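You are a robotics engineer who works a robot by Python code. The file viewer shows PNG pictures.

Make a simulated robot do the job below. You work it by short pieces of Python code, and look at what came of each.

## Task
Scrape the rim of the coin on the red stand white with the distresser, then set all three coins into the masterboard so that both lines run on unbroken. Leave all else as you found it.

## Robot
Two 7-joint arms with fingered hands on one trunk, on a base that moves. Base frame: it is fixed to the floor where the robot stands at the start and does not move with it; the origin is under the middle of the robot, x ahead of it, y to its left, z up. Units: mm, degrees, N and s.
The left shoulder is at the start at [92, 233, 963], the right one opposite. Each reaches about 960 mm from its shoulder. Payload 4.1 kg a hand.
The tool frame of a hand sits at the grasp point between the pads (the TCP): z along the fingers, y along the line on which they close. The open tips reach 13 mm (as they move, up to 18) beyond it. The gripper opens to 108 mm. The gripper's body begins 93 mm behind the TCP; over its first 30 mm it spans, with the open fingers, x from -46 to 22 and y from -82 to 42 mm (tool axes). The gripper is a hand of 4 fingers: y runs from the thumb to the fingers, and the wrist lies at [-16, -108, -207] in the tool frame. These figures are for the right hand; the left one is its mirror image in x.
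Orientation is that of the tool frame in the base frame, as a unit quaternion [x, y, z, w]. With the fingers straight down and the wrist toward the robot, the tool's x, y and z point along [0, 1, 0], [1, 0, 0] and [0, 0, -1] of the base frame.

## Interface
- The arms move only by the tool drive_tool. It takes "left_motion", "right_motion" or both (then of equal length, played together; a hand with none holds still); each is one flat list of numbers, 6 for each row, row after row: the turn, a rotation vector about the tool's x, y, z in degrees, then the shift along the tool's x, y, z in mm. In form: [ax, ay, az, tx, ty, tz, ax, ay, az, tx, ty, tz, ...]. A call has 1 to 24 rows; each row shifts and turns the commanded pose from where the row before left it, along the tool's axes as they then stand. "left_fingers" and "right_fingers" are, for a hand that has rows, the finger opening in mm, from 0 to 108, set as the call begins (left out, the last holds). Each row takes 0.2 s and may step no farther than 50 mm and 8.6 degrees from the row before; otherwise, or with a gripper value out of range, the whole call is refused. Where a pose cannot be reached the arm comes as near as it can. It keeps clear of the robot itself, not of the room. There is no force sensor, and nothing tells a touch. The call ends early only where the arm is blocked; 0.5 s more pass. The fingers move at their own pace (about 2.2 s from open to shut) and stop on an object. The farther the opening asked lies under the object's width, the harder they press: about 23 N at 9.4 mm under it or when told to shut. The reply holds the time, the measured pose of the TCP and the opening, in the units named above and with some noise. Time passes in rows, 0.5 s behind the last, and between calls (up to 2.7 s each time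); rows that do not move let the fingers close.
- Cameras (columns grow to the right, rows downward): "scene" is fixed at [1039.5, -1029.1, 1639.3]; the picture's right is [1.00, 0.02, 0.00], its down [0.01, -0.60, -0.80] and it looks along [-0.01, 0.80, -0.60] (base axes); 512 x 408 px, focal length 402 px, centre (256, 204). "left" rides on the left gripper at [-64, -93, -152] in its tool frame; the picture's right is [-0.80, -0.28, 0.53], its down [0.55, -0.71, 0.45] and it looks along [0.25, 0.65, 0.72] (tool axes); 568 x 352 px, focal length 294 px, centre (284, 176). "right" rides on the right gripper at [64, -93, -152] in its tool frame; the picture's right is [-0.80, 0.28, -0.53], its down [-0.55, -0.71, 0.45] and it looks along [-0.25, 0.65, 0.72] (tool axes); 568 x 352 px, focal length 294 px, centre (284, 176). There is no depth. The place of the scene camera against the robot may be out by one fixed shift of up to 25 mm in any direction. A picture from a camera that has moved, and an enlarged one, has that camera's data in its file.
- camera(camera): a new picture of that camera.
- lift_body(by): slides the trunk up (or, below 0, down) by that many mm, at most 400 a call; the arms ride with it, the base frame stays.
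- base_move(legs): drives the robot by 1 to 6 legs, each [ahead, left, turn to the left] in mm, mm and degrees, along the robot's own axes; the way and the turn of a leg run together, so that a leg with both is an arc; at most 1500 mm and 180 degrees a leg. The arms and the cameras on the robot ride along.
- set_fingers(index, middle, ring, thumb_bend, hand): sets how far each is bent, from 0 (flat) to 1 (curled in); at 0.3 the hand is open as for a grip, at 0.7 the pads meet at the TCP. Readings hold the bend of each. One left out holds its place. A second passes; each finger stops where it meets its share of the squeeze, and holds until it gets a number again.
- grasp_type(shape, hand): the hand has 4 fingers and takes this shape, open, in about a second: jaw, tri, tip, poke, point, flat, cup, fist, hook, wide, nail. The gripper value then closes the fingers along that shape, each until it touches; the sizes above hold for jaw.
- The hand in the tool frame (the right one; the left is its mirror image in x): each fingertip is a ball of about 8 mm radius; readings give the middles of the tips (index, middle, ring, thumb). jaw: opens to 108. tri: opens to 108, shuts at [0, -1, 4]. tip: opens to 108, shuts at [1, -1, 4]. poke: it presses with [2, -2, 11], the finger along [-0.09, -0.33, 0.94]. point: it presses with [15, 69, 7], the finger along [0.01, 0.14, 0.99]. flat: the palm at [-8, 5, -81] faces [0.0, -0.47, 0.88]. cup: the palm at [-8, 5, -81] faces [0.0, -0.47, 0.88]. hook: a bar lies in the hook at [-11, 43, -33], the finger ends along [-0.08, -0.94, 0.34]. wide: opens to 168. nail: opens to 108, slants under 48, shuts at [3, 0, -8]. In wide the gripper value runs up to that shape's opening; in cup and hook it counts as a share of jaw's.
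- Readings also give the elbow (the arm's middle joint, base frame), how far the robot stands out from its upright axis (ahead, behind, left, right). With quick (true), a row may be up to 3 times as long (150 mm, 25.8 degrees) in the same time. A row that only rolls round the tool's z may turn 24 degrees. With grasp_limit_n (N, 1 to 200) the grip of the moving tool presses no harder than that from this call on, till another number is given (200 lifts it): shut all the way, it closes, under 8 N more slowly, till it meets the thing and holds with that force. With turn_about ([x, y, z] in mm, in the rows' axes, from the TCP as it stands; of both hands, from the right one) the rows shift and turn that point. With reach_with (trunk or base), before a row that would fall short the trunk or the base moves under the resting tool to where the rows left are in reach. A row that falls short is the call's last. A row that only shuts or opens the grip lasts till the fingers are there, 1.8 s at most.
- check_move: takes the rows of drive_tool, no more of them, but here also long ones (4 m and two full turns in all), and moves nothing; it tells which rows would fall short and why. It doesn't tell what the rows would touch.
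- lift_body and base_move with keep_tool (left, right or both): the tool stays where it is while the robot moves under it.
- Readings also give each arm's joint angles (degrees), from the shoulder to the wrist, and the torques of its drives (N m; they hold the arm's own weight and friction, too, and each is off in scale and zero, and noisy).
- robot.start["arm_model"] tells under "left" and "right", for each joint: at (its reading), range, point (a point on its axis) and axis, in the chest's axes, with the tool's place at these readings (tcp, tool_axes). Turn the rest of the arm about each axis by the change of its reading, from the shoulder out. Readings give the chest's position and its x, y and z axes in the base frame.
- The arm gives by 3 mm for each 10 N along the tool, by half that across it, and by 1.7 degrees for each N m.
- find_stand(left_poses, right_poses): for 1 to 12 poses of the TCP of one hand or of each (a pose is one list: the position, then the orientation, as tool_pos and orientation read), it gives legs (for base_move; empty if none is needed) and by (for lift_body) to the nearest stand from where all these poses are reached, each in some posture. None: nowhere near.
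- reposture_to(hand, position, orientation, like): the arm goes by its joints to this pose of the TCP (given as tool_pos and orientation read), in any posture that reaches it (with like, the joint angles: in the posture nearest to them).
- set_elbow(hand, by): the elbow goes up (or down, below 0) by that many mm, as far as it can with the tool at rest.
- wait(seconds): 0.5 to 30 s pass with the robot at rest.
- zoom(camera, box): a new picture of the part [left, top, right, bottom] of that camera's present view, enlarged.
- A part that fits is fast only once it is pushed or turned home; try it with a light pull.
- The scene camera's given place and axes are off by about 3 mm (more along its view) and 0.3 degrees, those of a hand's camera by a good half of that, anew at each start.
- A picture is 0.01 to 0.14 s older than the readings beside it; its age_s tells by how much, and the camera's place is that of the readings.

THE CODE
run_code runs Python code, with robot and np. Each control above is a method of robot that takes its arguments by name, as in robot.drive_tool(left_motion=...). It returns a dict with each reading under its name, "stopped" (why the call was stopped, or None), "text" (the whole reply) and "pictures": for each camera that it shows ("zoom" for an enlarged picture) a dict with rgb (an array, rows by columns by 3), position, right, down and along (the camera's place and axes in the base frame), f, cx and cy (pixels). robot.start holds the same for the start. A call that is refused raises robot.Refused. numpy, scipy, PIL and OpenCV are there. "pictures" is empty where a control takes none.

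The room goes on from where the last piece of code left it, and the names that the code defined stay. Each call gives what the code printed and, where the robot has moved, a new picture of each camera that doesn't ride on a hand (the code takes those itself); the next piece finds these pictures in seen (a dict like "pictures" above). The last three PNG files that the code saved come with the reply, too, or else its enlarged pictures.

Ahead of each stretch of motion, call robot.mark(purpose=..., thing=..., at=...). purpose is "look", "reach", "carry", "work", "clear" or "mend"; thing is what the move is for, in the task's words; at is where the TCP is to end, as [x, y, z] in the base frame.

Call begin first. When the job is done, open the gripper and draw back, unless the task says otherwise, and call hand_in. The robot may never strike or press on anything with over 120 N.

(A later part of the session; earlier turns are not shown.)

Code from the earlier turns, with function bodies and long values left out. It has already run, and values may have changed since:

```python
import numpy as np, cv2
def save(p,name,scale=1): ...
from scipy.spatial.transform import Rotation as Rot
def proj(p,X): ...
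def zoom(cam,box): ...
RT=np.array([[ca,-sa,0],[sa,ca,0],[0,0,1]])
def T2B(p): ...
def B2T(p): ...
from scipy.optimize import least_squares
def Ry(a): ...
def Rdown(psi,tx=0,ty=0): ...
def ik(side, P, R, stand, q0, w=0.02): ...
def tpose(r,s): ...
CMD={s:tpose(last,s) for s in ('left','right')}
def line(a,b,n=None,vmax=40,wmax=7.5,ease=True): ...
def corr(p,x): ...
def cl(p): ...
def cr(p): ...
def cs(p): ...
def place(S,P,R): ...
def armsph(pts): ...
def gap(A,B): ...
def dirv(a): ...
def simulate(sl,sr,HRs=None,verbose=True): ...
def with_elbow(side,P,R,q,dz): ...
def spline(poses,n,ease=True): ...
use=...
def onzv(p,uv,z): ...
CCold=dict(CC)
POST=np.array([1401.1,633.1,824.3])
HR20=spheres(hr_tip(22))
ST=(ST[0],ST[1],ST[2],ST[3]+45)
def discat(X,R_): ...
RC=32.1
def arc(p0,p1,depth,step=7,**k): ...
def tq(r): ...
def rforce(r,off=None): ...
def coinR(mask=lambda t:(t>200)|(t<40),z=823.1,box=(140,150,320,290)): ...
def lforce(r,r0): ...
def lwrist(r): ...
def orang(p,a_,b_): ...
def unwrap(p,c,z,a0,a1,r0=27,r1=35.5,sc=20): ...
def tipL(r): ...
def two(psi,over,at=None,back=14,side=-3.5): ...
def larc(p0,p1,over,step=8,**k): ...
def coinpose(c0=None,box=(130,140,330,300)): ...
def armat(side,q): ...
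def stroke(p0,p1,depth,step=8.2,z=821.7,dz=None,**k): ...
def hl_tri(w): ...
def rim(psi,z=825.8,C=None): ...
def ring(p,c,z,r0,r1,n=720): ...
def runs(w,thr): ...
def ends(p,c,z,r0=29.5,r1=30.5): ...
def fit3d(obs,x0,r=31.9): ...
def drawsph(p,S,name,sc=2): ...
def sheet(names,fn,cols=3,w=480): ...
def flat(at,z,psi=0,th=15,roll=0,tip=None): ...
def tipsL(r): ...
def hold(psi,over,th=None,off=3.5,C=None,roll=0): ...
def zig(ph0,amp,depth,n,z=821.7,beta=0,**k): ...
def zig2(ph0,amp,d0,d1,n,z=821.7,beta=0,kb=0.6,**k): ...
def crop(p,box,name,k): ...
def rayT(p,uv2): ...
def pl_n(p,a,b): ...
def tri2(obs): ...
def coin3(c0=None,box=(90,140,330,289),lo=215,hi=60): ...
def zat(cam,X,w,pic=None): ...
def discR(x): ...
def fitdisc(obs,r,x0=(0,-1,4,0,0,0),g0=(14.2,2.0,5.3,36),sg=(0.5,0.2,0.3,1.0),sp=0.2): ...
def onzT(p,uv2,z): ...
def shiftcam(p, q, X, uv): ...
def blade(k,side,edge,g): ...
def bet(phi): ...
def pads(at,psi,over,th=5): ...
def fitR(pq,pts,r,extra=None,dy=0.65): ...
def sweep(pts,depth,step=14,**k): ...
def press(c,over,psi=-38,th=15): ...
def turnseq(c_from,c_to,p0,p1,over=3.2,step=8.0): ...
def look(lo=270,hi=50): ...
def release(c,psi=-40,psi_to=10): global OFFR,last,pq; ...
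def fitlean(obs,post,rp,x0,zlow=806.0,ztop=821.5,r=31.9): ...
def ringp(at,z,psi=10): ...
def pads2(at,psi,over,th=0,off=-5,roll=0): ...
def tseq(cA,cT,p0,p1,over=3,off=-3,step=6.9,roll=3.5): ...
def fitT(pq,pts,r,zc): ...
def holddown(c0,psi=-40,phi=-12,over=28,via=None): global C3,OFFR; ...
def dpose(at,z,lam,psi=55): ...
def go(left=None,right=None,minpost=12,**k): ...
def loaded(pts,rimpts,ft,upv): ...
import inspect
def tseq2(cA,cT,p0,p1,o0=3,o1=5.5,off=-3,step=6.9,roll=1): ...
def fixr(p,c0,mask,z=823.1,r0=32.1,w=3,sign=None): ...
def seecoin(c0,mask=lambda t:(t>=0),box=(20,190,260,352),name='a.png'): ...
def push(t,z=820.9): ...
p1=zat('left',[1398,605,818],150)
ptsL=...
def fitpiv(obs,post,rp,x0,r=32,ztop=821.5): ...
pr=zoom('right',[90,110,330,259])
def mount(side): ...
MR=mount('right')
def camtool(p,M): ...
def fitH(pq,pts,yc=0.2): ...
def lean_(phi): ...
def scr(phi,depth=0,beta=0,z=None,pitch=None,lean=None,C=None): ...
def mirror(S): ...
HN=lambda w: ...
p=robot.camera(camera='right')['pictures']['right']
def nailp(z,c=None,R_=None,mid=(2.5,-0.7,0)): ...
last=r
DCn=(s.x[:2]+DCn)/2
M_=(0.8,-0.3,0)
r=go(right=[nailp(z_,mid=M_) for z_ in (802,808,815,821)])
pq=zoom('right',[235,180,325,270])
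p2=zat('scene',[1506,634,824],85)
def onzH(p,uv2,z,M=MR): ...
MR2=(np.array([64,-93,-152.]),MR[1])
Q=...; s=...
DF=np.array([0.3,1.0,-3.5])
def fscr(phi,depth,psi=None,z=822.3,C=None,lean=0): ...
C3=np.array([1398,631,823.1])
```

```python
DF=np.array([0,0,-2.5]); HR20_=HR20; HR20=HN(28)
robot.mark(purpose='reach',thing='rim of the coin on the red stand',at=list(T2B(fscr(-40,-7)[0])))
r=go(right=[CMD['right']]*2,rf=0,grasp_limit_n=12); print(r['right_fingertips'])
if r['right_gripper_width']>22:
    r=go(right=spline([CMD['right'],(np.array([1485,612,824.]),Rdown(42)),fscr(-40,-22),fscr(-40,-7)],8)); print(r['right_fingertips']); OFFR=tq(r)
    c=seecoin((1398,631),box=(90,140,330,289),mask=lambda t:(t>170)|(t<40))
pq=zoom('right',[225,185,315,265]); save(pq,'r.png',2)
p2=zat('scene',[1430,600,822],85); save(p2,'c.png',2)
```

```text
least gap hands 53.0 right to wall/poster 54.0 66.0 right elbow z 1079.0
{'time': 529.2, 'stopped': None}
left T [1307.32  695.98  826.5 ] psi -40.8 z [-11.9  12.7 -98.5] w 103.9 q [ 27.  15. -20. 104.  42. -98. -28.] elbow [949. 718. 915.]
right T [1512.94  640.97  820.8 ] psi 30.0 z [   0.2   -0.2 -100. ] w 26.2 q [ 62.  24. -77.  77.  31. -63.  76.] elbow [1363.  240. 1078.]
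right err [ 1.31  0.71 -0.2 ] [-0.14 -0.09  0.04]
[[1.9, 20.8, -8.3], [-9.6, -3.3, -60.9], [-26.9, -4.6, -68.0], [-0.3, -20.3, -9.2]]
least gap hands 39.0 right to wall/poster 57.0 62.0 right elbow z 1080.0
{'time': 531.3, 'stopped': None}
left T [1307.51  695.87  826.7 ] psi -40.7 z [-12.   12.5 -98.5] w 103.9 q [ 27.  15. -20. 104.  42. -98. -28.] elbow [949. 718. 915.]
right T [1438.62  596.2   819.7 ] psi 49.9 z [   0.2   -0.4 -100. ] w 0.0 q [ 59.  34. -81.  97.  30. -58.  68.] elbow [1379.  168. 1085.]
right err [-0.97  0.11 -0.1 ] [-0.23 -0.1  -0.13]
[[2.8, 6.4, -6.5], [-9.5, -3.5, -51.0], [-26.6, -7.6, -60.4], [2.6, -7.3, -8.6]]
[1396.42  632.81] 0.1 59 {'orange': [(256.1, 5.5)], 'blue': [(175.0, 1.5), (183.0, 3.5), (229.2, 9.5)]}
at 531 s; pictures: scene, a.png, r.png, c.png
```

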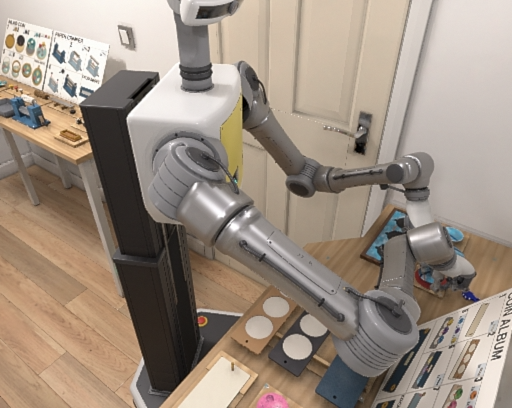

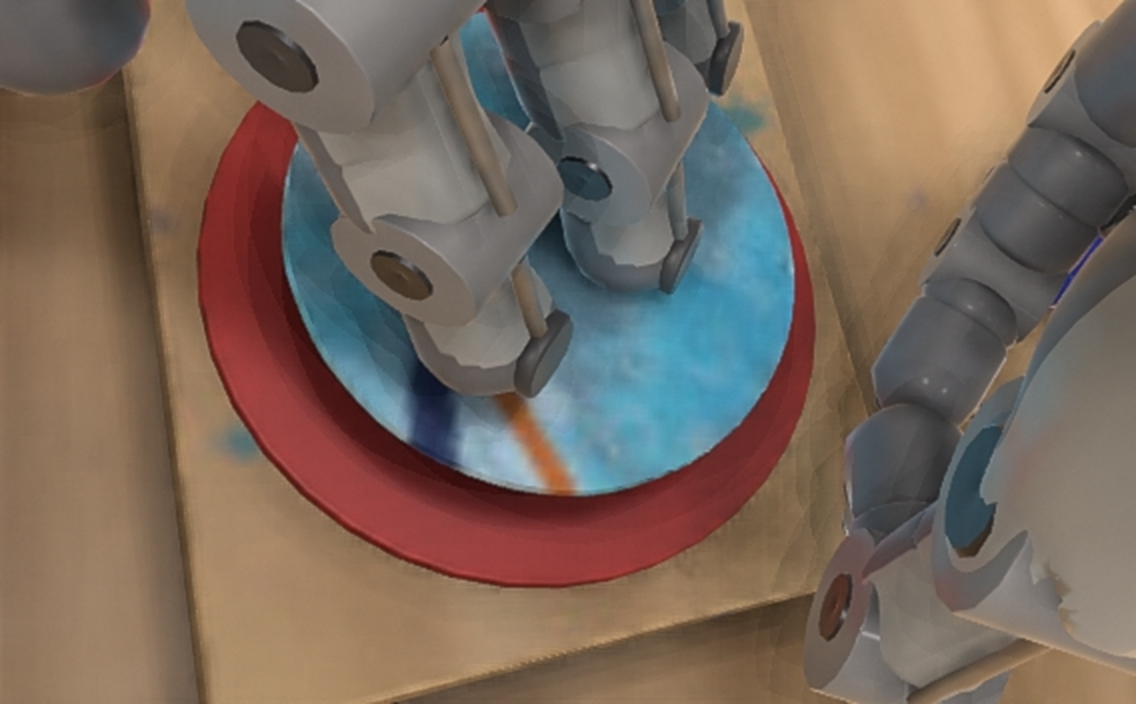

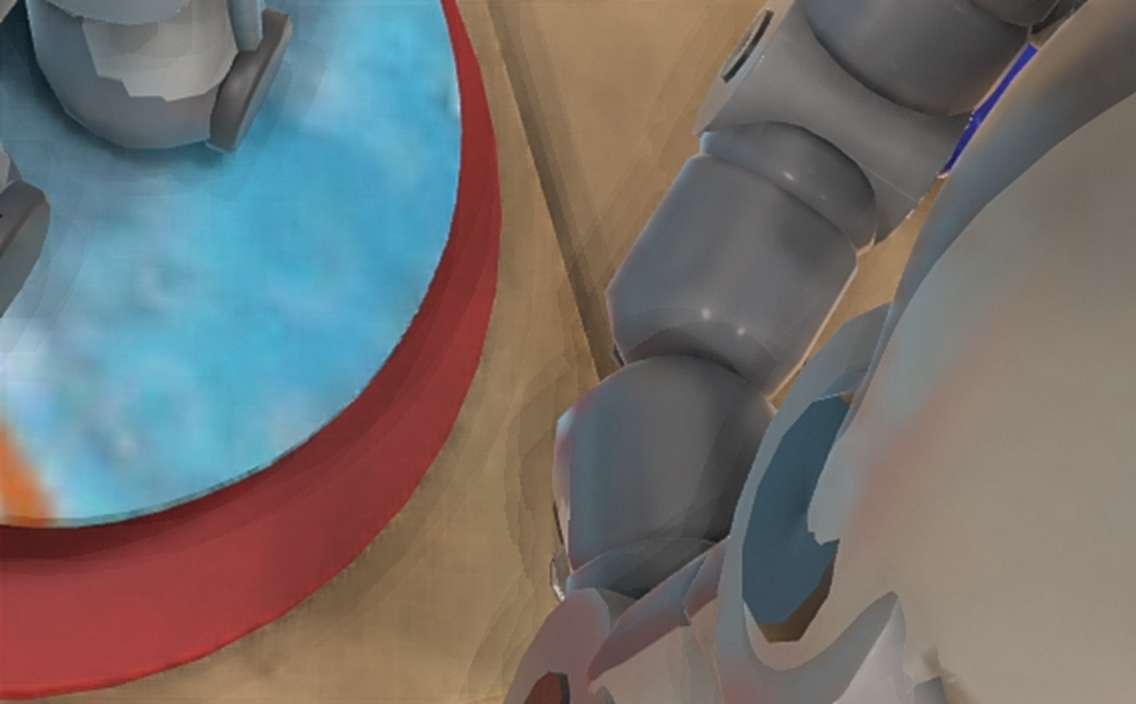

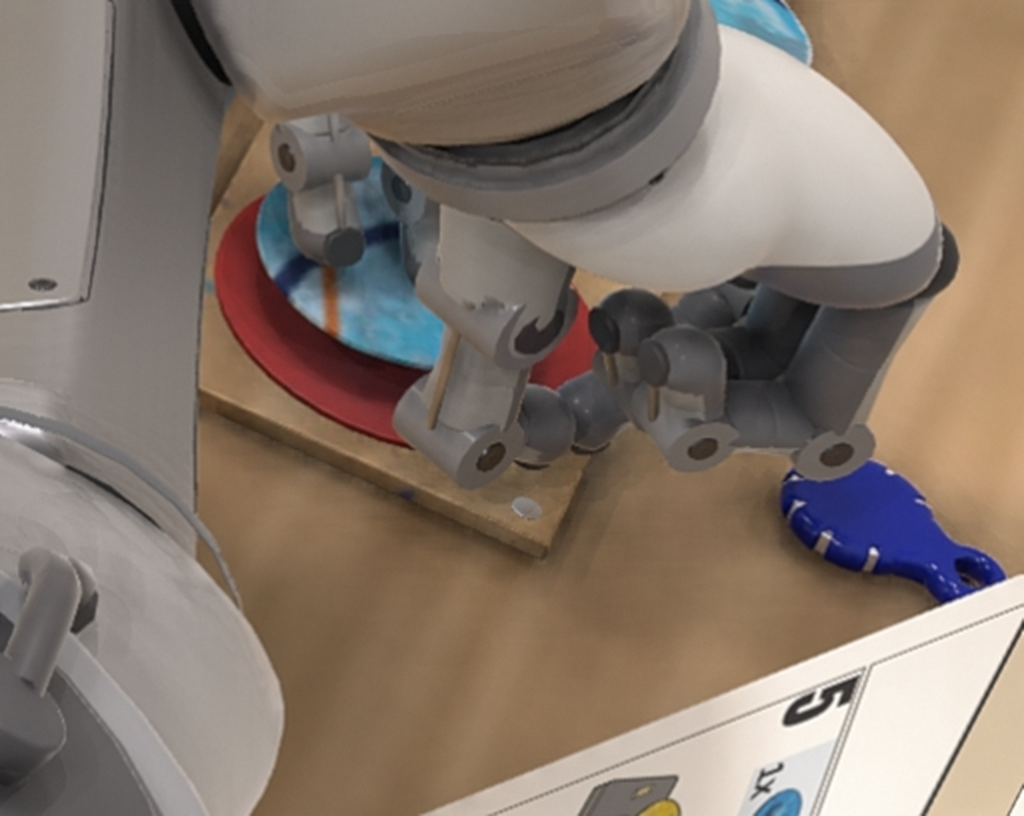

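```python
Q2=np.array([onzT(cs(p2),uv,806.3) for uv in [(826,533),(873,549),(798,504),(919,498)]]); s2=least_squares(lambda x:np.linalg.norm(Q2[:,:2]-x[:2],axis=1)-13,[1510,634]); print(s2.x,s2.fun.round(1))
e=onzT(cs(p2),(972,570),806); az=np.degrees(np.arctan2(*(e[:2]-s2.x)[::-1])); print(e,az)
NK=s2.x+19.5*dirv(az)[:2]; Rk=Rdown(az+90); HR20=HN(26)
sr=spline([CMD['right'],(np.array([1460,600,826.]),Rdown(54)),nailp(822,NK,Rk,(1.5,0,0))],7)
o=simulate([CMD['left']],sr+[nailp(800,NK,Rk,(1.5,0,0))],HR20)
```

```text
[1497.4   634.53] [ 0.4 -0.2  0.3  0.6]
[1521.43  629.55  806.  ] -11.708880832779915
hands, Lwall, Lposter, Rwall, Rposter, eL, eR, Lelbow v,z, Relbow z, q6L, q6R
[[  49  110  178  111   69    0    0  720  918 1093  -99  -54]
 [  57  110  178   97   55    0    0  720  918 1102  -99  -50]
 [  66  110  178   82   39    0    0  720  918 1114  -99  -45]
 [  76  110  178   68   24    0    0  720  918 1126  -99  -39]
 [  85  110  178   57   11    0    0  720  918 1137  -99  -35]
 [  90  110  178   50    3    0    0  720  918 1143  -99  -33]
 [  92  110  178   44    0    0    0  720  918 1145  -99  -32]
 [  91  110  178   44   -8    0    0  720  918 1132  -99  -31]]
at 531 s; pictures: none, as the robot has not moved
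```

```python
def rgap(q,P,R):
    q,e,p=ik('right',P,R,ST,q); A=armsph(p); B=place(HR20,P,R)
    nrm=np.array([-(1070-805),0,(1545-1407.)]); nrm/=np.linalg.norm(nrm); S=np.vstack([A,B])
    g=np.sqrt(np.maximum((S[:,:3]-[1407,0,805])@nrm,0)**2+np.maximum(S[:,1]-437,0)**2+np.maximum(S[:,2]-1085,0)**2)-S[:,3]
    return g.min().round(),S[g.argmin()].round(),np.round(p[3]),q.round()
q0=np.array(last['right_joint angles'])
for psi_,le in [(78,0),(68,0),(68,-8),(60,0)]:
    P_,R_=nailp(800,NK,Rdown(psi_)@Ry(le),(1.5,0,0)); q=q0
    for a in line(CMD['right'],(P_,R_)): q=ik('right',*a,ST,q)[0]
    print(psi_,le,rgap(q,P_,R_))
    for dz in (50,100):
        print('   ',dz,rgap(with_elbow('right',P_,R_,q,dz),P_,R_))
```

```text
78 0 (np.float64(-7.0), array([1482.,  452., 1037.,   50.]), array([1387.,  226., 1133.]), array([ 69.,  30., -88.,  72.,  73., -30.,  12.]))
    50 (np.float64(-1.0), array([1484.,  457., 1048.,   50.]), array([1393.,  250., 1183.]), array([  78.,   30., -105.,   72.,   80.,  -19.,   19.]))
    100 (np.float64(9.0), array([1489.,  481., 1047.,   50.]), array([1383.,  295., 1233.]), array([  89.,   25., -126.,   72.,   92.,   -4.,   23.]))
68 0 (np.float64(4.0), array([1467.,  452., 1034.,   50.]), array([1385.,  218., 1120.]), array([ 67.,  30., -87.,  75.,  57., -33.,  33.]))
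    50 (np.float64(9.0), array([1475.,  473., 1036.,   50.]), array([1394.,  238., 1170.]), array([  76.,   31., -104.,   75.,   58.,  -22.,   46.]))
    100 (np.float64(17.0), array([1474.,  480., 1045.,   50.]), array([1389.,  277., 1220.]), array([  86.,   27., -128.,   72.,   39.,   -6.,   83.]))
68 -8 (np.float64(24.0), array([1446.,  461., 1033.,   50.]), array([1383.,  220., 1115.]), array([ 67.,  30., -88.,  77.,  43., -38.,  41.]))
    50 (np.float64(29.0), array([1448.,  465., 1045.,   50.]), array([1393.,  240., 1165.]), array([  76.,   30., -105.,   77.,   43.,  -29.,   55.]))
    100 (np.float64(37.0), array([1452.,  489., 1044.,   50.]), array([1390.,  274., 1215.]), array([  85.,   27., -124.,   75.,   34.,  -17.,   80.]))
60 0 (np.float64(14.0), array([1455.,  454., 1030.,   50.]), array([1381.,  215., 1106.]), array([ 65.,  30., -84.,  76.,  47., -39.,  45.]))
    50 (np.float64(18.0), array([1458.,  458., 1042.,   50.]), array([1392.,  232., 1156.]), array([  74.,   31., -101.,   76.,   48.,  -29.,   59.]))
    100 (np.float64(25.0), array([1463.,  481., 1042.,   50.]), array([1393.,  263., 1206.]), array([  83.,   28., -120.,   75.,   42.,  -17.,   80.]))
at 531 s; pictures: none, as the robot has not moved
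```

```python
Rk=Rdown(70)@Ry(-7); M2=(1.5,-0.3,0)
robot.mark(purpose='mend',thing='distresser',at=list(T2B(nailp(800,NK,Rk,M2)[0])))
sr=spline([CMD['right'],(np.array([1460,600,826.]),Rdown(54)@Ry(-2)),nailp(824,NK-[6,3],Rk,M2),nailp(814,NK,Rk,M2)],9)
r=go(right=sr,rf=26,grasp_limit_n=5); print(r['right_fingertips'])
pq=zoom('right',[200,170,330,280]); save(pq,'r.png',2)
```

```text
least gap hands 45.0 right to wall/poster 55.0 24.0 right elbow z 1090.0
{'time': 533.7, 'stopped': None}
left T [1307.2   696.14  826.6 ] psi -40.7 z [-12.   12.5 -98.5] w 103.9 q [ 28.  15. -20. 104.  42. -98. -28.] elbow [949. 719. 913.]
right T [1519.59  629.88  814.4 ] psi 70.0 z [ 12.   -4.5 -99.2] w 26.3 q [ 68.  31. -88.  78.  48. -38.  37.] elbow [1386.  219. 1128.]
right err [ 1.59 -0.46  0.22] [-0.19 -0.34 -0.02]
[[1.8, 21.4, -6.8], [-9.2, -4.1, -51.1], [-27.1, -7.3, -58.9], [0.2, -22.1, -9.4]]
at 534 s; pictures: scene, r.png
```

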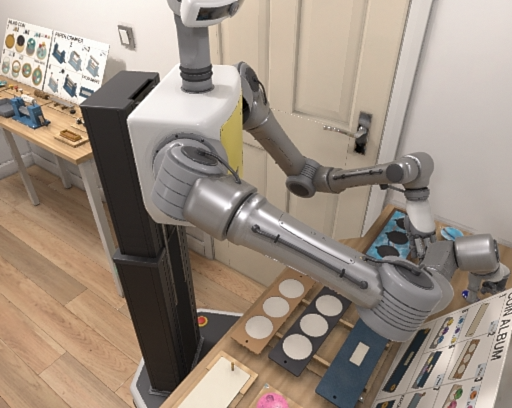

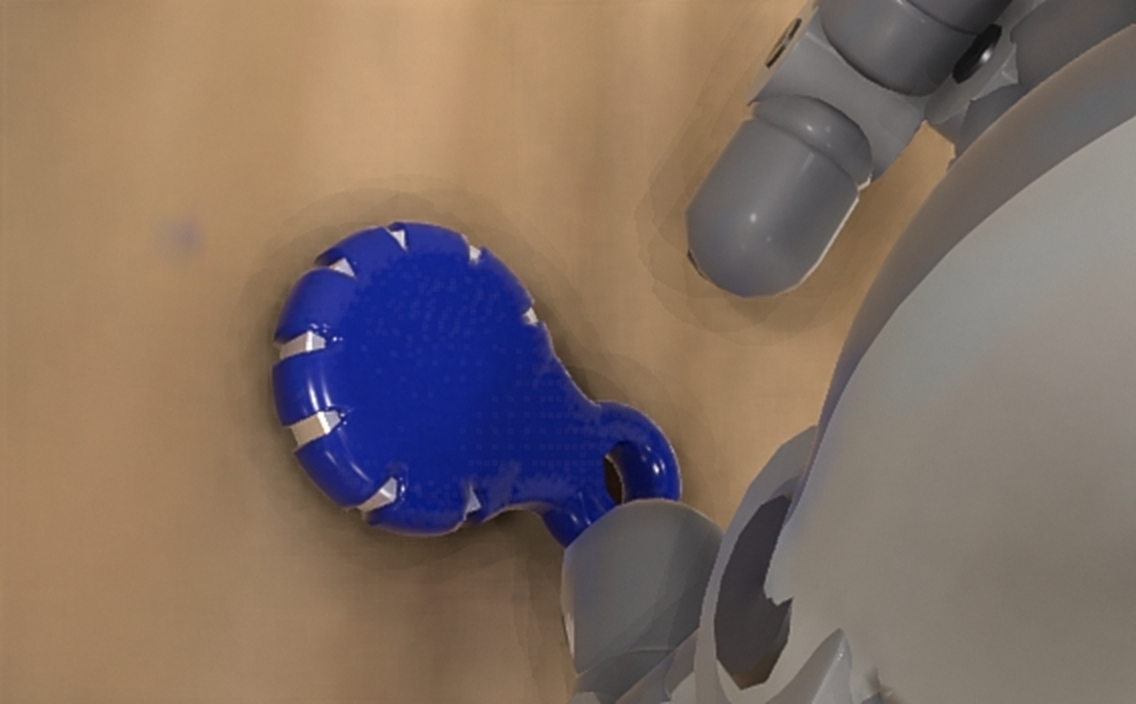

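```python
Q=np.array([onzT(cr(pq),uv,806.3) for uv in [(343,266),(399,237),(475,253),(530,316),(474,497),(393,486),(327,421),(317,341)]])
s=least_squares(lambda x:np.linalg.norm(Q[:,:2]-x[:2],axis=1)-x[2],[1497,634,13]); print(s.x,s.fun.round(1)); DCn=s.x[:2]
a_=np.degrees(np.arctan2(*(Q[:,:2]-DCn).T[::-1])); print(a_.round()); az=(a_[3]+a_[4])/2; print(az)
for uv,z_ in [((598,402),804),((540,507),802),((630,472),805.5),((680,470),803.5)]:
    q=onzT(cr(pq),uv,z_)[:2]-DCn; print((q@dirv(az)[:2]).round(1),(q@dirv(az+90)[:2]).round(1))
```

```text
[1495.3   634.57   13.12] [ 0.1 -0.1  0.   0.  -0.  -0.2  0.3 -0.3]
[ 147.  114.   74.   36.  -65. -105. -144. -177.]
-14.498485006240792
20.2 6.9
18.1 -5.6
25.3 0.9
32.6 5.1
at 534 s; pictures: none, as the robot has not moved
```

```python
NK=DCn+19.3*dirv(az)[:2]+0.5*dirv(az+90)[:2]; Rk=Rdown(72)@Ry(-7)
r=go(right=line(CMD['right'],nailp(802.5,NK,Rk,M2),n=3)+[nailp(800,NK,Rk,M2),nailp(799,NK,Rk,M2)]); print(r['right_fingertips'])
r=go(right=[CMD['right']]*3,rf=0,grasp_limit_n=5); print(r['right_fingertips'])
robot.mark(purpose='carry',thing='distresser',at=list(T2B(nailp(820,NK,Rk,M2)[0])))
if r['right_gripper_width']>6:
    r=go(right=[nailp(z_,NK,Rk,M2) for z_ in (802,808,815,820)]); print(r['right_fingertips'])
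pq=zoom('right',[210,180,320,265]); save(pq,'r.png',2)
p2=zat('scene',[1496,634,824],85); save(p2,'c.png',2)
```

```text
least gap hands 88.0 right to wall/poster 56.0 18.0 right elbow z 1120.0
{'time': 535.1, 'stopped': None}
left T [1307.32  695.98  826.5 ] psi -40.7 z [-12.   12.5 -98.5] w 103.9 q [ 28.  15. -20. 104.  42. -98. -28.] elbow [949. 719. 913.]
right T [1517.75  632.38  800.8 ] psi 71.8 z [ 11.9  -4.1 -99.2] w 27.4 q [ 68.  30. -88.  77.  48. -36.  35.] elbow [1385.  221. 1120.]
right err [2.13 2.33 1.62] [-0.19 -0.17 -0.18]
[[2.0, 20.6, -8.7], [-9.2, -4.1, -51.1], [-27.1, -7.3, -58.9], [0.2, -22.1, -9.4]]
least gap hands 88.0 right to wall/poster 58.0 18.0 right elbow z 1119.0
{'time': 537.0, 'stopped': None}
left T [1307.15  696.22  826.6 ] psi -40.7 z [-12.   12.5 -98.5] w 103.9 q [ 28.  15. -20. 104.  42. -98. -28.] elbow [949. 719. 913.]
right T [1517.27  632.54  800.9 ] psi 71.8 z [ 11.7  -4.2 -99.2] w 10.3 q [ 68.  30. -88.  77.  48. -36.  35.] elbow [1383.  220. 1118.]
right err [1.65 2.49 1.72] [-0.21 -0.06 -0.18]
[[3.3, 13.3, -8.1], [-9.4, -3.0, -59.4], [-26.7, -6.7, -67.3], [1.2, -12.8, -8.4]]
least gap hands 88.0 right to wall/poster 58.0 19.0 right elbow z 1121.0
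{'time': 538.2, 'stopped': None}
left T [1307.46  695.95  826.5 ] psi -40.7 z [-12.   12.5 -98.5] w 103.9 q [ 28.  15. -20. 104.  42. -98. -28.] elbow [949. 719. 913.]
right T [1516.03  630.47  819.5 ] psi 71.7 z [ 11.7  -4.6 -99.2] w 10.1 q [ 69.  31. -88.  79.  50. -37.  35.] elbow [1389.  216. 1134.]
right err [ 0.41  0.42 -0.68] [-0.43 -0.1  -0.35]
[[3.3, 13.3, -8.1], [-9.1, -2.5, -61.5], [-27.6, -6.0, -69.0], [1.2, -12.8, -8.4]]
at 538 s; pictures: scene, r.png, c.png
```

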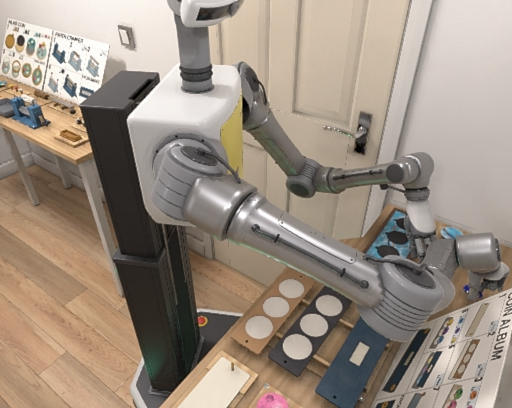

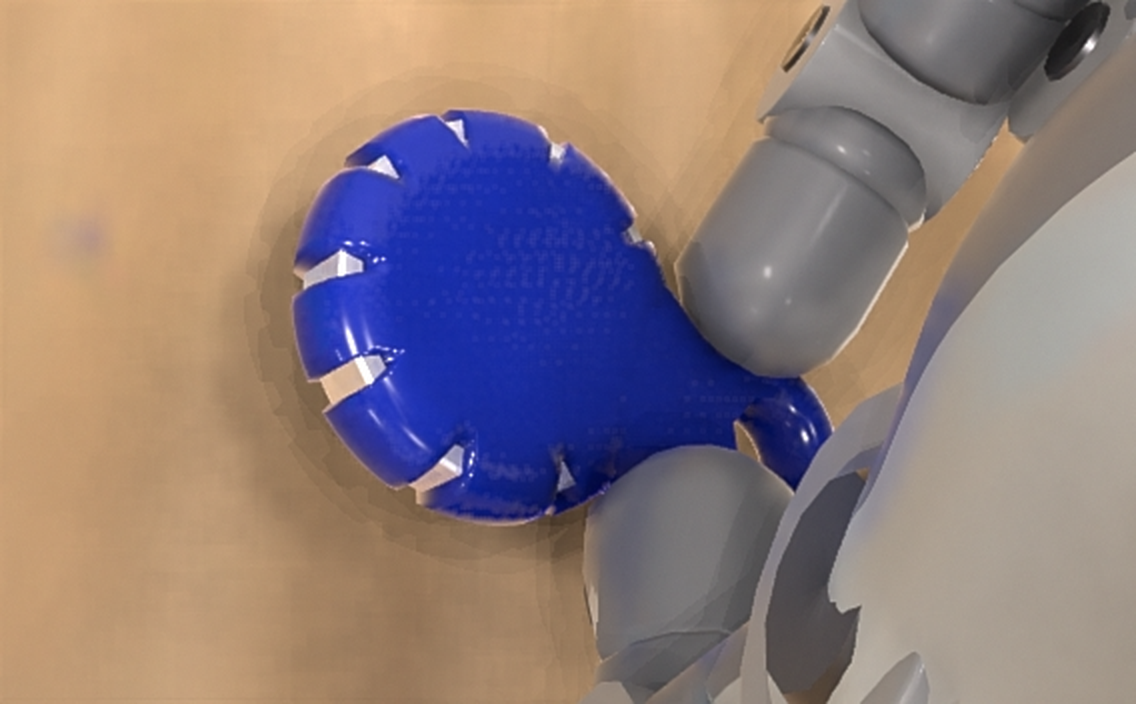

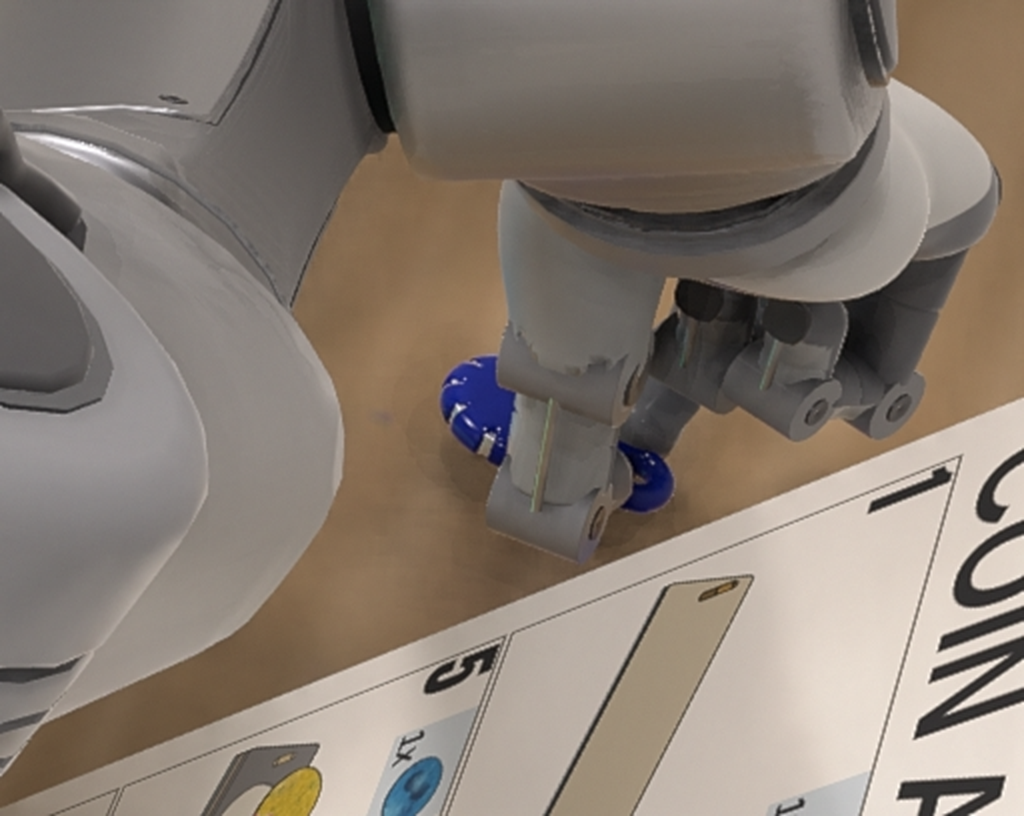

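```python
A8=np.radians([161.5,128.5,88.5,50.5,-50.5,-90.5,-129.5,-162.5])
def fitF(pq,uvs,neck=(2.2,0.2)):
    p=camtool(pq,MR2); ok=[i for i,u in enumerate(uvs) if u is not None]
    def ps(x):
        R_=Rot.from_rotvec(np.radians(x[3:])).as_matrix()
        L=np.c_[-13.1*np.cos(A8),13.1*np.sin(A8),np.full(8,-2.9)]
        return x[:3]+L@R_.T,x[:3]+R_@np.array([-19.3,0,0]),R_
    def f(x):
        X,nk,R_=ps(x); d=np.linalg.norm(X[0]-p['position'])
        return np.r_[((proj(p,X[ok])*2-np.array([uvs[i] for i in ok]))/2*d/p['f']).ravel()/0.15,(nk[1]-neck[1])/0.5,x[3]/10,x[4]/15]
    s=least_squares(f,[20,0,-4,0,0,0.]); X,nk,R_=ps(s.x); print('centre',s.x[:3].round(1),'rot',s.x[3:].round(1),'neck',nk.round(1),'res',np.abs(s.fun).max().round(1)); return s.x
x=fitF(pq,[(384,165),(456,128),(558,152),(634,235),(564,474),(455,457),(372,367),(347,262)])
P,R=tpose(last,'right'); print(P+R@x[:3])
for z_ in (823,826,829):
    Q2=np.array([onzT(cs(p2),uv,z_) for uv in [(452,383),(476,362),(459,409),(490,438)]]); s2=least_squares(lambda x:np.linalg.norm(Q2[:,:2]-x[:2],axis=1)-13,[1496,636]); print(z_,s2.x.round(1),s2.fun.round(1))
```

```text
centre [20.5 -1.1 -5.4] rot [-0.3  5.5 -5.5] neck [ 1.4  0.8 -3.6] res 1.1
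[1495.74  636.1   822.3 ]
823 [1495.1  638.1] [ 0.1 -0.1 -0.1  0. ]
826 [1495.   634.8] [ 0.1 -0.1 -0.1 -0. ]
829 [1494.9  631.6] [ 0.1 -0.1 -0.1 -0. ]
at 538 s; pictures: none, as the robot has not moved
```

```python
DF=np.array([21,-1.1,-5.2]); HR20=HN(11); C3=np.array([1396.4,632.8,823.1])
def fscr(phi,depth,psi=None,z=822.3,C=None,lean=-4):
    C=C3 if C is None else C; psi=phi+93+bet(phi)*0.5 if psi is None else psi
    R_=Rdown(psi)@Ry(lean); c=C+(RC+15.2-depth)*dirv(phi); c[2]=z
    return c-R_@DF,R_
def fsweep(pts,depth,step=12,**k):
    o=[]
    for p0,p1 in zip(pts[:-1],pts[1:]):
        n=int(np.ceil(abs(p1-p0)/step)); t=np.arange(1,n+1)/n; t=0.6*t+0.4*(3*t**2-2*t**3)
        o+=[fscr(p,depth,**k) for p in p0+(p1-p0)*t]
    return o
robot.mark(purpose='reach',thing='rim of the coin on the red stand',at=list(T2B(fscr(-30,1)[0])))
r=go(right=spline([CMD['right'],fscr(-25,-20),fscr(-30,-5)],6)); OFFR=tq(r)
r=go(right=[fscr(-30,-1.5),fscr(-30,1),fscr(-30,2)]); print(r['right_fingertips'],rforce(r)[0])
c=seecoin(C3,box=(70,140,310,289),mask=lambda t:(t>170)|(t<40))
pq=zoom('right',[190,180,300,265]); save(pq,'r.png',2)
p2=zat('scene',[1430,610,822],85); save(p2,'c.png',2)
```

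```text
least gap hands 51.0 right to wall/poster 64.0 25.0 right elbow z 1104.0
{'time': 539.9, 'stopped': None}
left T [1307.4   696.03  826.5 ] psi -40.5 z [-12.   12.5 -98.5] w 103.9 q [ 28.  15. -20. 104.  42. -98. -28.] elbow [949. 721. 914.]
right T [1462.34  600.36  820.3 ] psi 62.7 z [  6.2  -3.4 -99.7] w 9.7 q [ 62.  36. -84.  94.  36. -48.  53.] elbow [1383.  170. 1107.]
right err [1.15 2.41 1.72] [-0.12 -0.01 -0.25]
least gap hands 45.0 right to wall/poster 109.0 57.0 right elbow z 1103.0
{'time': 541.0, 'stopped': None}
left T [1307.34  696.12  826.7 ] psi -40.5 z [-12.   12.5 -98.5] w 103.9 q [ 27.  15. -20. 104.  42. -98. -28.] elbow [949. 721. 914.]
right T [1455.99  603.77  820.1 ] psi 62.8 z [  6.2  -3.4 -99.7] w 9.7 q [ 62.  35. -83.  94.  35. -49.  53.] elbow [1384.  173. 1104.]
right err [0.87 2.32 1.52] [-0.13 -0.01 -0.16]
[[1.5, 13.4, -8.7], [-9.1, -3.1, -58.4], [-27.3, -5.9, -66.8], [2.6, -12.7, -8.8]] [ 0.7 -0.5]
[1396.25  632.8 ] 0.11 70 {'orange': [(255.3, 6.0)], 'blue': [(227.8, 9.0)]}
at 541 s; pictures: scene, a.png, r.png, c.png
```

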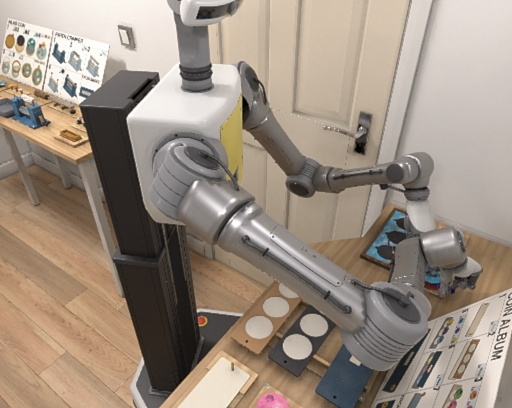

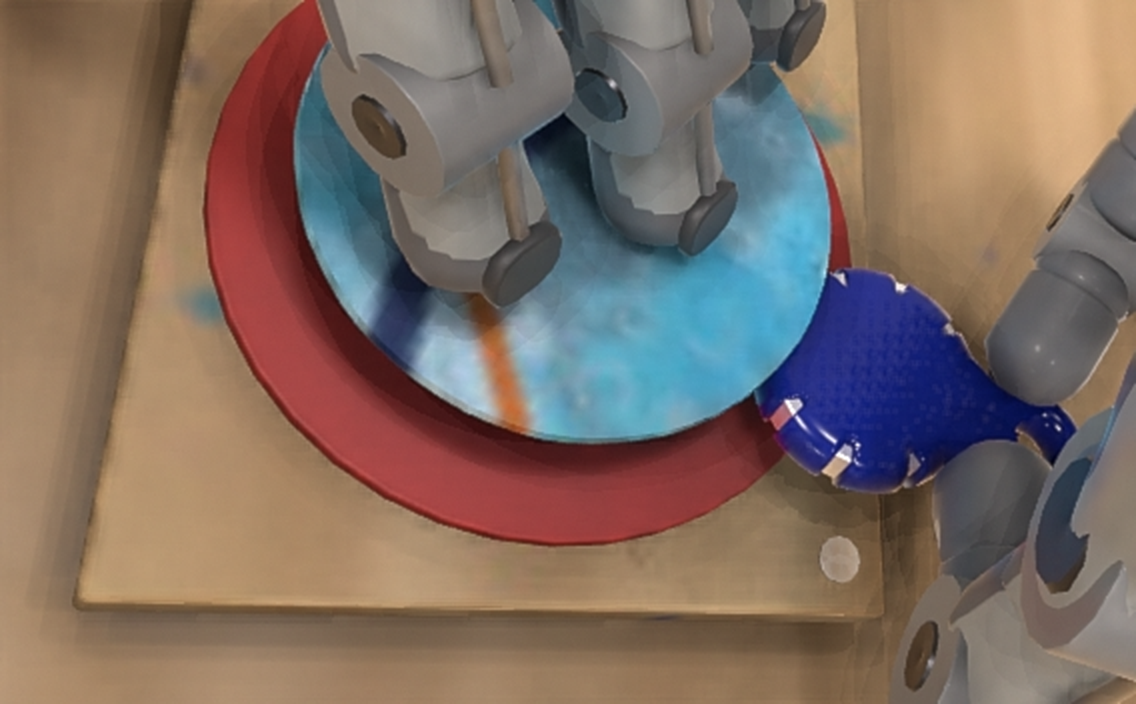

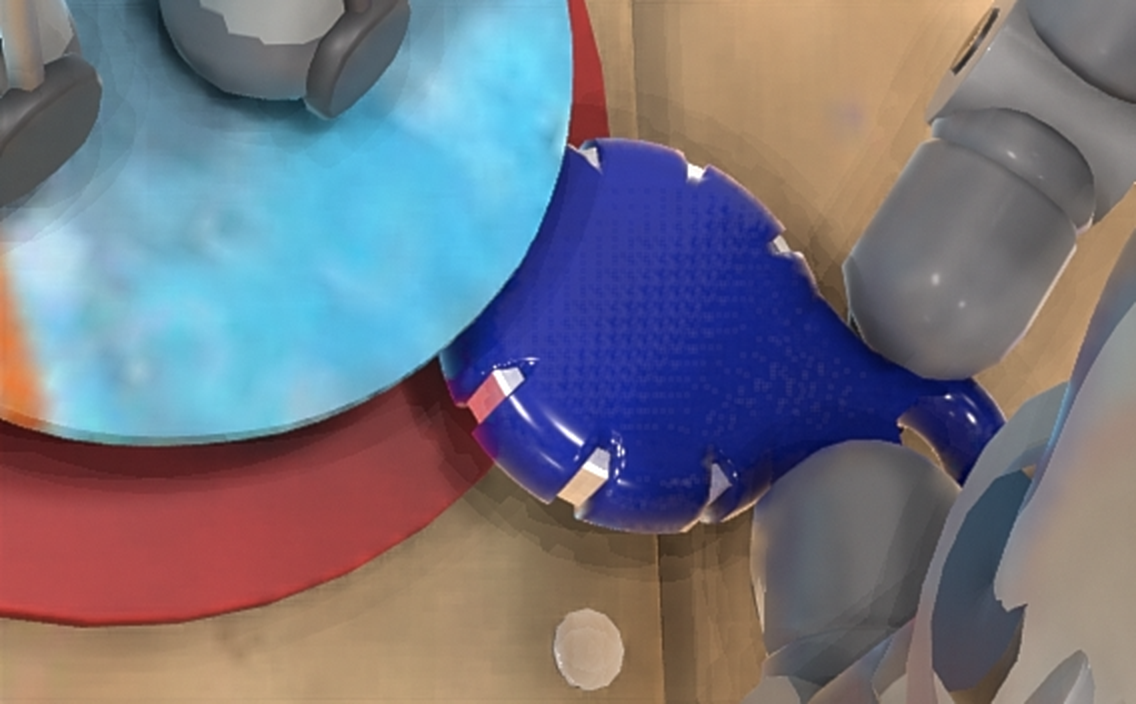

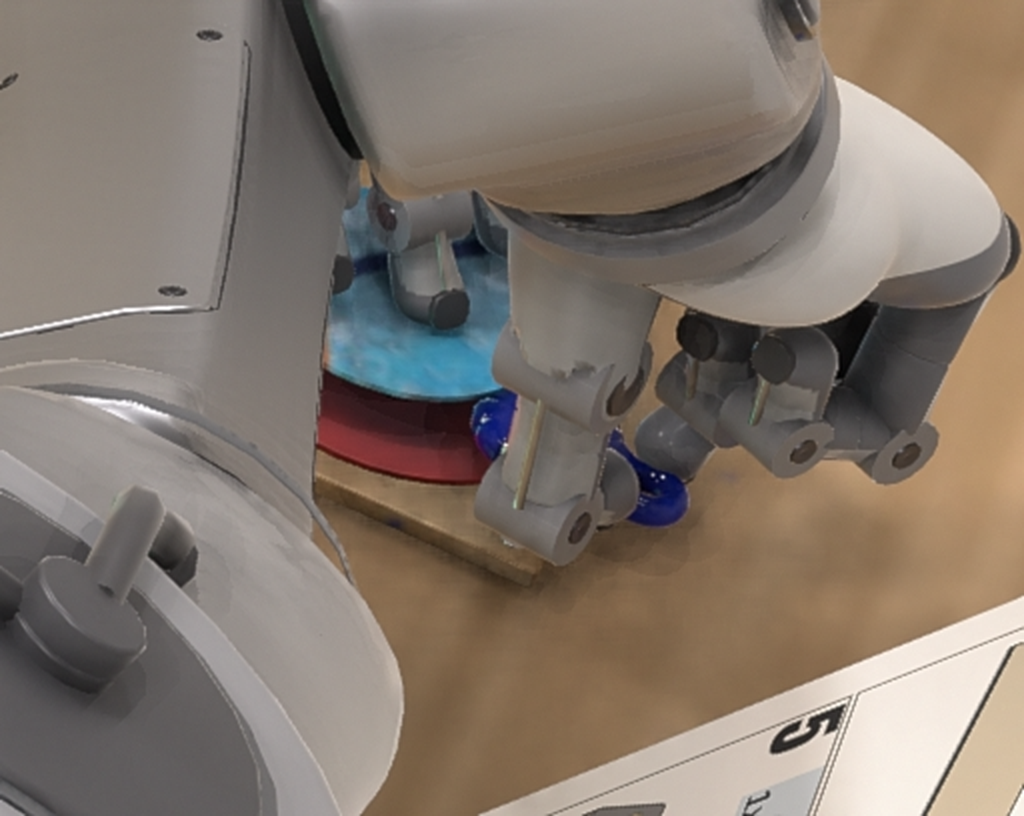

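```python
x=fitF(pq,[None,(591,157),(695,172),(783,246),(718,478),(599,458),(509,378),None])
P,R=tpose(last,'right'); print(P+R@x[:3], P+R@(x[:3]+Rot.from_rotvec(np.radians(x[3:])).as_matrix()@[15,0,0]))
```

```text
centre [20.1 -0.9 -1.8] rot [ 4.  -5.3 -4.2] neck [ 1.   0.6 -3.6] res 2.0
[1437.6   612.2   820.51] [1423.95  617.92  818.11]
at 541 s; pictures: none, as the robot has not moved
```

```python
DF=np.array([20.5,-0.9,-1.6]); CC=np.array([1439.3,592.2]); Rc_=Rdown(49)@Ry(4)
def cpose(z): return np.r_[CC,z]-Rc_@DF,Rc_
robot.mark(purpose='mend',thing='distresser',at=list(T2B(cpose(809.5)[0])))
Pn,Rn=CMD['right']
sr=spline([(Pn,Rn),(Pn+8*dirv(-30)+[0,0,-1],Rn),cpose(815)],5)
r=go(right=sr); print(r['right_fingertips'])
pq=zoom('right',[190,180,300,265]); save(pq,'r.png',2)
```

```text
least gap hands 52.0 right to wall/poster 100.0 43.0 right elbow z 1077.0
{'time': 542.6, 'stopped': None}
left T [1307.03  696.39  826.6 ] psi -40.5 z [-12.   12.5 -98.5] w 103.9 q [ 27.  15. -20. 104.  41. -97. -28.] elbow [947. 719. 914.]
right T [1455.92  579.69  811.7 ] psi 49.0 z [ -4.6   4.3 -99.8] w 9.7 q [ 56.  37. -79.  96.  31. -52.  66.] elbow [1374.  144. 1078.]
right err [ 0.68  0.16 -0.27] [-0.18 -0.4  -0.03]
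[[1.5, 13.4, -8.7], [-9.1, -3.1, -58.4], [-27.3, -5.9, -66.8], [2.6, -12.7, -8.8]]
at 543 s; pictures: scene, r.png
```

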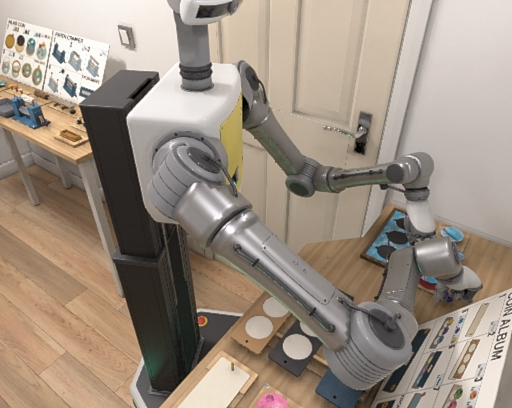

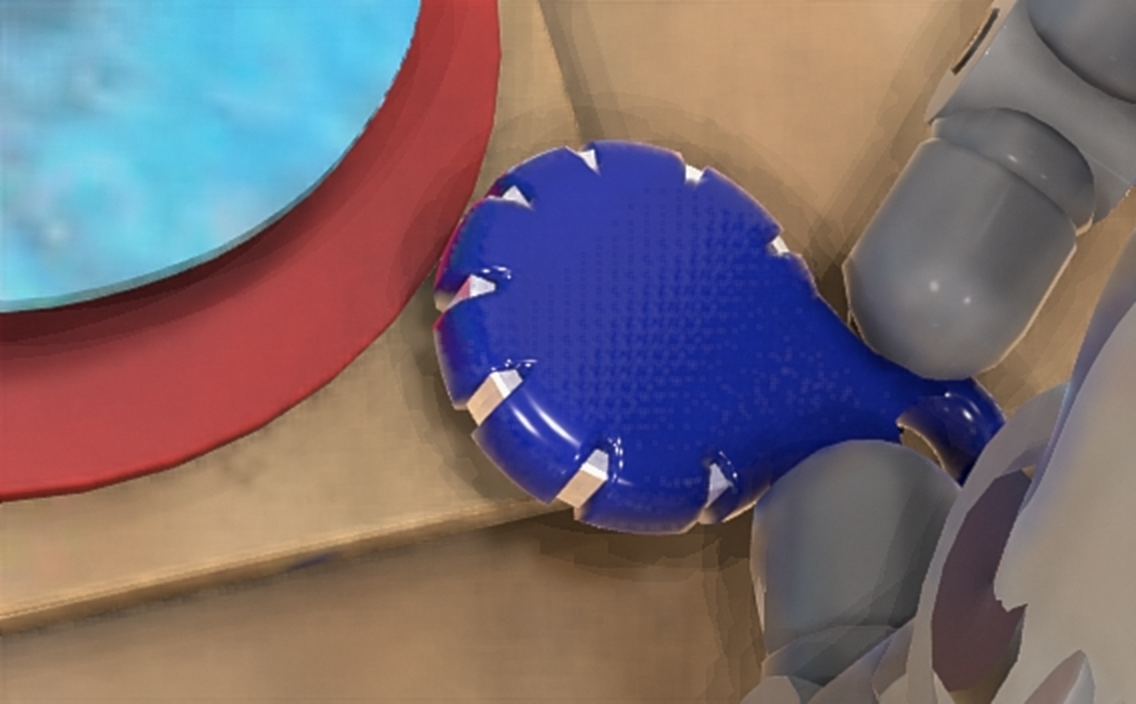

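```python
for uv in [(540,2),(580,122),(2,612),(300,548),(540,498)]: print(onzT(cr(pq),uv,806).round(1))
x=fitF(pq,[(515,195),(588,158),(693,173),(782,246),(718,478),(599,458),(509,378),(482,285)])
p=cr(pq); Rcam=RT.T@np.array([p['right'],p['down'],p['along']]).T; Rt=Rcam@MR2[1].T; Pt=B2T(p['position'])-Rt@MR2[0]
print(Pt,Pt+Rt@x[:3])
```

```text
Traceback (most recent call last):
  File "code359", line 1, in <module>
    for uv in [(540,2),(580,122),(2,612),(300,548),(540,498)]: print(onzT(cr(pq),uv,806).round(1))
                                                                          ~~^^^^
  File "code23", line 9, in cr
    def cr(p): return corr(p,CC['R'])
                             ~~^^^^^
IndexError: only integers, slices (`:`), ellipsis (`...`), numpy.newaxis (`None`) and integer or boolean arrays are valid indices
at 543 s; pictures: none, as the robot has not moved
```

```python
COR=CC.copy()
import linecache,re
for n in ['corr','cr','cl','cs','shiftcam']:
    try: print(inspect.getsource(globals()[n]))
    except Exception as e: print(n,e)
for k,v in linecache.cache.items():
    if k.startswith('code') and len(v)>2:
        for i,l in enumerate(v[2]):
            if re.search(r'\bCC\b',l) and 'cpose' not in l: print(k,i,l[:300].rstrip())
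```

```text
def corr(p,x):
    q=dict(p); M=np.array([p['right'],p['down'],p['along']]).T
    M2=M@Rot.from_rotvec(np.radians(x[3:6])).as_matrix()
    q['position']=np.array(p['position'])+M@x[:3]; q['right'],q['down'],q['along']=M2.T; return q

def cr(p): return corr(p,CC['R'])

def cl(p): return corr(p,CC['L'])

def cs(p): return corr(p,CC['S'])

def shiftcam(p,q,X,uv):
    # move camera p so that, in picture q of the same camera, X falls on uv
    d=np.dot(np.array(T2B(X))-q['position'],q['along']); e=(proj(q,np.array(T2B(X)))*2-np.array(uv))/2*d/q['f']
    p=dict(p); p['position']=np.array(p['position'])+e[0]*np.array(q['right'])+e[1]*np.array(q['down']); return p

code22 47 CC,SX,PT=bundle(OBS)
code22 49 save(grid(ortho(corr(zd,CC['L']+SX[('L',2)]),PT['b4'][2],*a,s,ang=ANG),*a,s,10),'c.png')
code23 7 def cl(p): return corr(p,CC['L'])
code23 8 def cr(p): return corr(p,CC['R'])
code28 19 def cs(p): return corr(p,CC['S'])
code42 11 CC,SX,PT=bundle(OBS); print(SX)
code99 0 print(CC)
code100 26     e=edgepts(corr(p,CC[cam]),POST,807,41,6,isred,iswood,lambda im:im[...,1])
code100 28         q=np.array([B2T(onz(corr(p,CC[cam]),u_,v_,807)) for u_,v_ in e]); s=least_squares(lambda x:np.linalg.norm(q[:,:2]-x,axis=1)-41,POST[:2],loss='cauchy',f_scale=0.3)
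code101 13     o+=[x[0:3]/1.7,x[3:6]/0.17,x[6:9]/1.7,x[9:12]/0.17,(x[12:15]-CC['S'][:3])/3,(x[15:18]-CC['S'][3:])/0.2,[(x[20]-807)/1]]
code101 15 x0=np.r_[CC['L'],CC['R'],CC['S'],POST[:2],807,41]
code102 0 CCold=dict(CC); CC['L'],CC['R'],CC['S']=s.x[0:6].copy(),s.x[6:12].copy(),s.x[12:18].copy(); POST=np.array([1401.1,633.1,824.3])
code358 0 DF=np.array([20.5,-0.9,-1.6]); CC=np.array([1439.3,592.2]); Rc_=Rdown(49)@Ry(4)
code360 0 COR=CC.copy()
at 543 s; pictures: none, as the robot has not moved
```

```python
print(type(use),len(use))
CC=dict(CCold)
def fcal(x):
    C={'L':x[0:6],'R':x[6:12],'S':x[12:18]}; o=[]
    for k,cam,p,e in use:
        q=onzv(corr(p,C[cam]),e,x[20]); d=np.linalg.norm(q[:,:2]-x[18:20],axis=1)-x[21]
        dist=np.linalg.norm(B2T(p['position'])-POST); sg=0.25+dist*0.0006
        o.append(np.clip(d,-4,4)/sg*np.sqrt(3/len(e)))
    o+=[x[0:3]/1.7,x[3:6]/0.17,x[6:9]/1.7,x[9:12]/0.17,(x[12:15]-CCold['S'][:3])/3,(x[15:18]-CCold['S'][3:])/0.2,[(x[20]-807)/1]]
    return np.concatenate(o)
s=least_squares(fcal,np.r_[CC['L'],CC['R'],CC['S'],POST[:2],807,41],loss='soft_l1'); print(s.x)
CC={'L':s.x[0:6].copy(),'R':s.x[6:12].copy(),'S':s.x[12:18].copy()}; CAMCORR_BACKUP=dict(CC)
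print('was 1399.72 621.95',fixr(cr(pr),(1399,623),lambda t:(t>170)|(t<0),w=5))
print('was 37.3 -104.3 6.7'); fitpiv([(cl(p1),ptsL)],POST,19,[40,-104,5])
def cpose(z): return np.r_[COR,z]-Rc_@DF,Rc_
for uv in [(540,2),(580,122),(2,612),(300,548),(540,498)]: print(onzT(cr(pq),uv,806).round(1))
x=fitF(pq,[(515,195),(588,158),(693,173),(782,246),(718,478),(599,458),(509,378),(482,285)])
def toolfrom(p):
    Rcam=RT.T@np.array([p['right'],p['down'],p['along']]).T; Rt=Rcam@MR2[1].T; return B2T(p['position'])-Rt@MR2[0],Rt
Pt,Rt=toolfrom(cr(pq)); print(Pt,Pt+Rt@x[:3])
```

```text
<class 'list'> 37
[  -0.61    1.54    1.83    0.04   -0.05   -0.02   -1.6    -2.55   -0.96   -0.17    0.03    0.17   13.92    3.87    8.55   -0.25   -0.07    0.01 1401.1   633.13  805.87   41.11]
was 1399.72 621.95 (array([1399.71,  621.95]), np.float64(0.1), 58)
was 37.3 -104.3 6.7
D,az,tilt [  37.3 -104.3    6.7] centre [1391.8  596.7  820.9] res 1.0 low [1384.   565.9  817.2]
[1446.2  628.8  806. ]
[1446.3  617.6  806. ]
[1394.3  588.5  806. ]
[1414.6  588.4  806. ]
[1433.2  588.1  806. ]
centre [19.9 -0.6 -1.2] rot [ 4.1 -5.4 -4.5] neck [ 0.8  1.  -3. ] res 2.3
[1454.41  583.75  814.25] [1439.11  596.36  816.7 ]
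at 543 s; pictures: none, as the robot has not moved
```

```python
COR=np.array([1439.0,591.0])
r=go(right=[cpose(812),cpose(809.6),cpose(808.3)])
robot.mark(purpose='clear',thing='distresser',at=list(T2B(cpose(826)[0])))
r=go(right=[cpose(808.3)]*4+[cpose(810),cpose(817),cpose(826)],rf=36); print(r['right_fingertips'])
pq=zoom('right',[190,190,310,285]); save(pq,'r.png',2)
p2=zat('scene',[1439,592,810],85); save(p2,'c.png',2)
```

```text
least gap hands 56.0 right to wall/poster 102.0 41.0 right elbow z 1075.0
{'time': 543.7, 'stopped': None}
left T [1307.17  696.36  826.6 ] psi -40.5 z [-12.   12.5 -98.5] w 103.9 q [ 27.  15. -20. 104.  41. -97. -28.] elbow [947. 719. 914.]
right T [1456.59  579.06  805.8 ] psi 49.0 z [ -4.6   4.3 -99.8] w 10.2 q [ 56.  37. -79.  96.  30. -52.  66.] elbow [1371.  143. 1074.]
right err [1.65 0.73 0.53] [-0.18 -0.4  -0.03]
least gap hands 56.0 right to wall/poster 102.0 41.0 right elbow z 1074.0
{'time': 546.6, 'stopped': None}
left T [1308.78  696.5   826.1 ] psi -40.3 z [-11.8  12.2 -98.6] w 103.9 q [ 27.  15. -20. 104.  41. -97. -28.] elbow [947. 719. 914.]
right T [1454.86  577.87  825.5 ] psi 49.0 z [ -4.6   4.3 -99.8] w 36.1 q [ 57.  38. -78.  98.  32. -54.  66.] elbow [1375.  143. 1084.]
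right err [-0.08 -0.46  2.53] [-0.18 -0.4  -0.03]
[[0.4, 26.0, -8.3], [-10.4, -4.1, -50.3], [-25.6, -8.4, -59.9], [-0.2, -25.2, -9.3]]
at 547 s; pictures: scene, r.png, c.png
```

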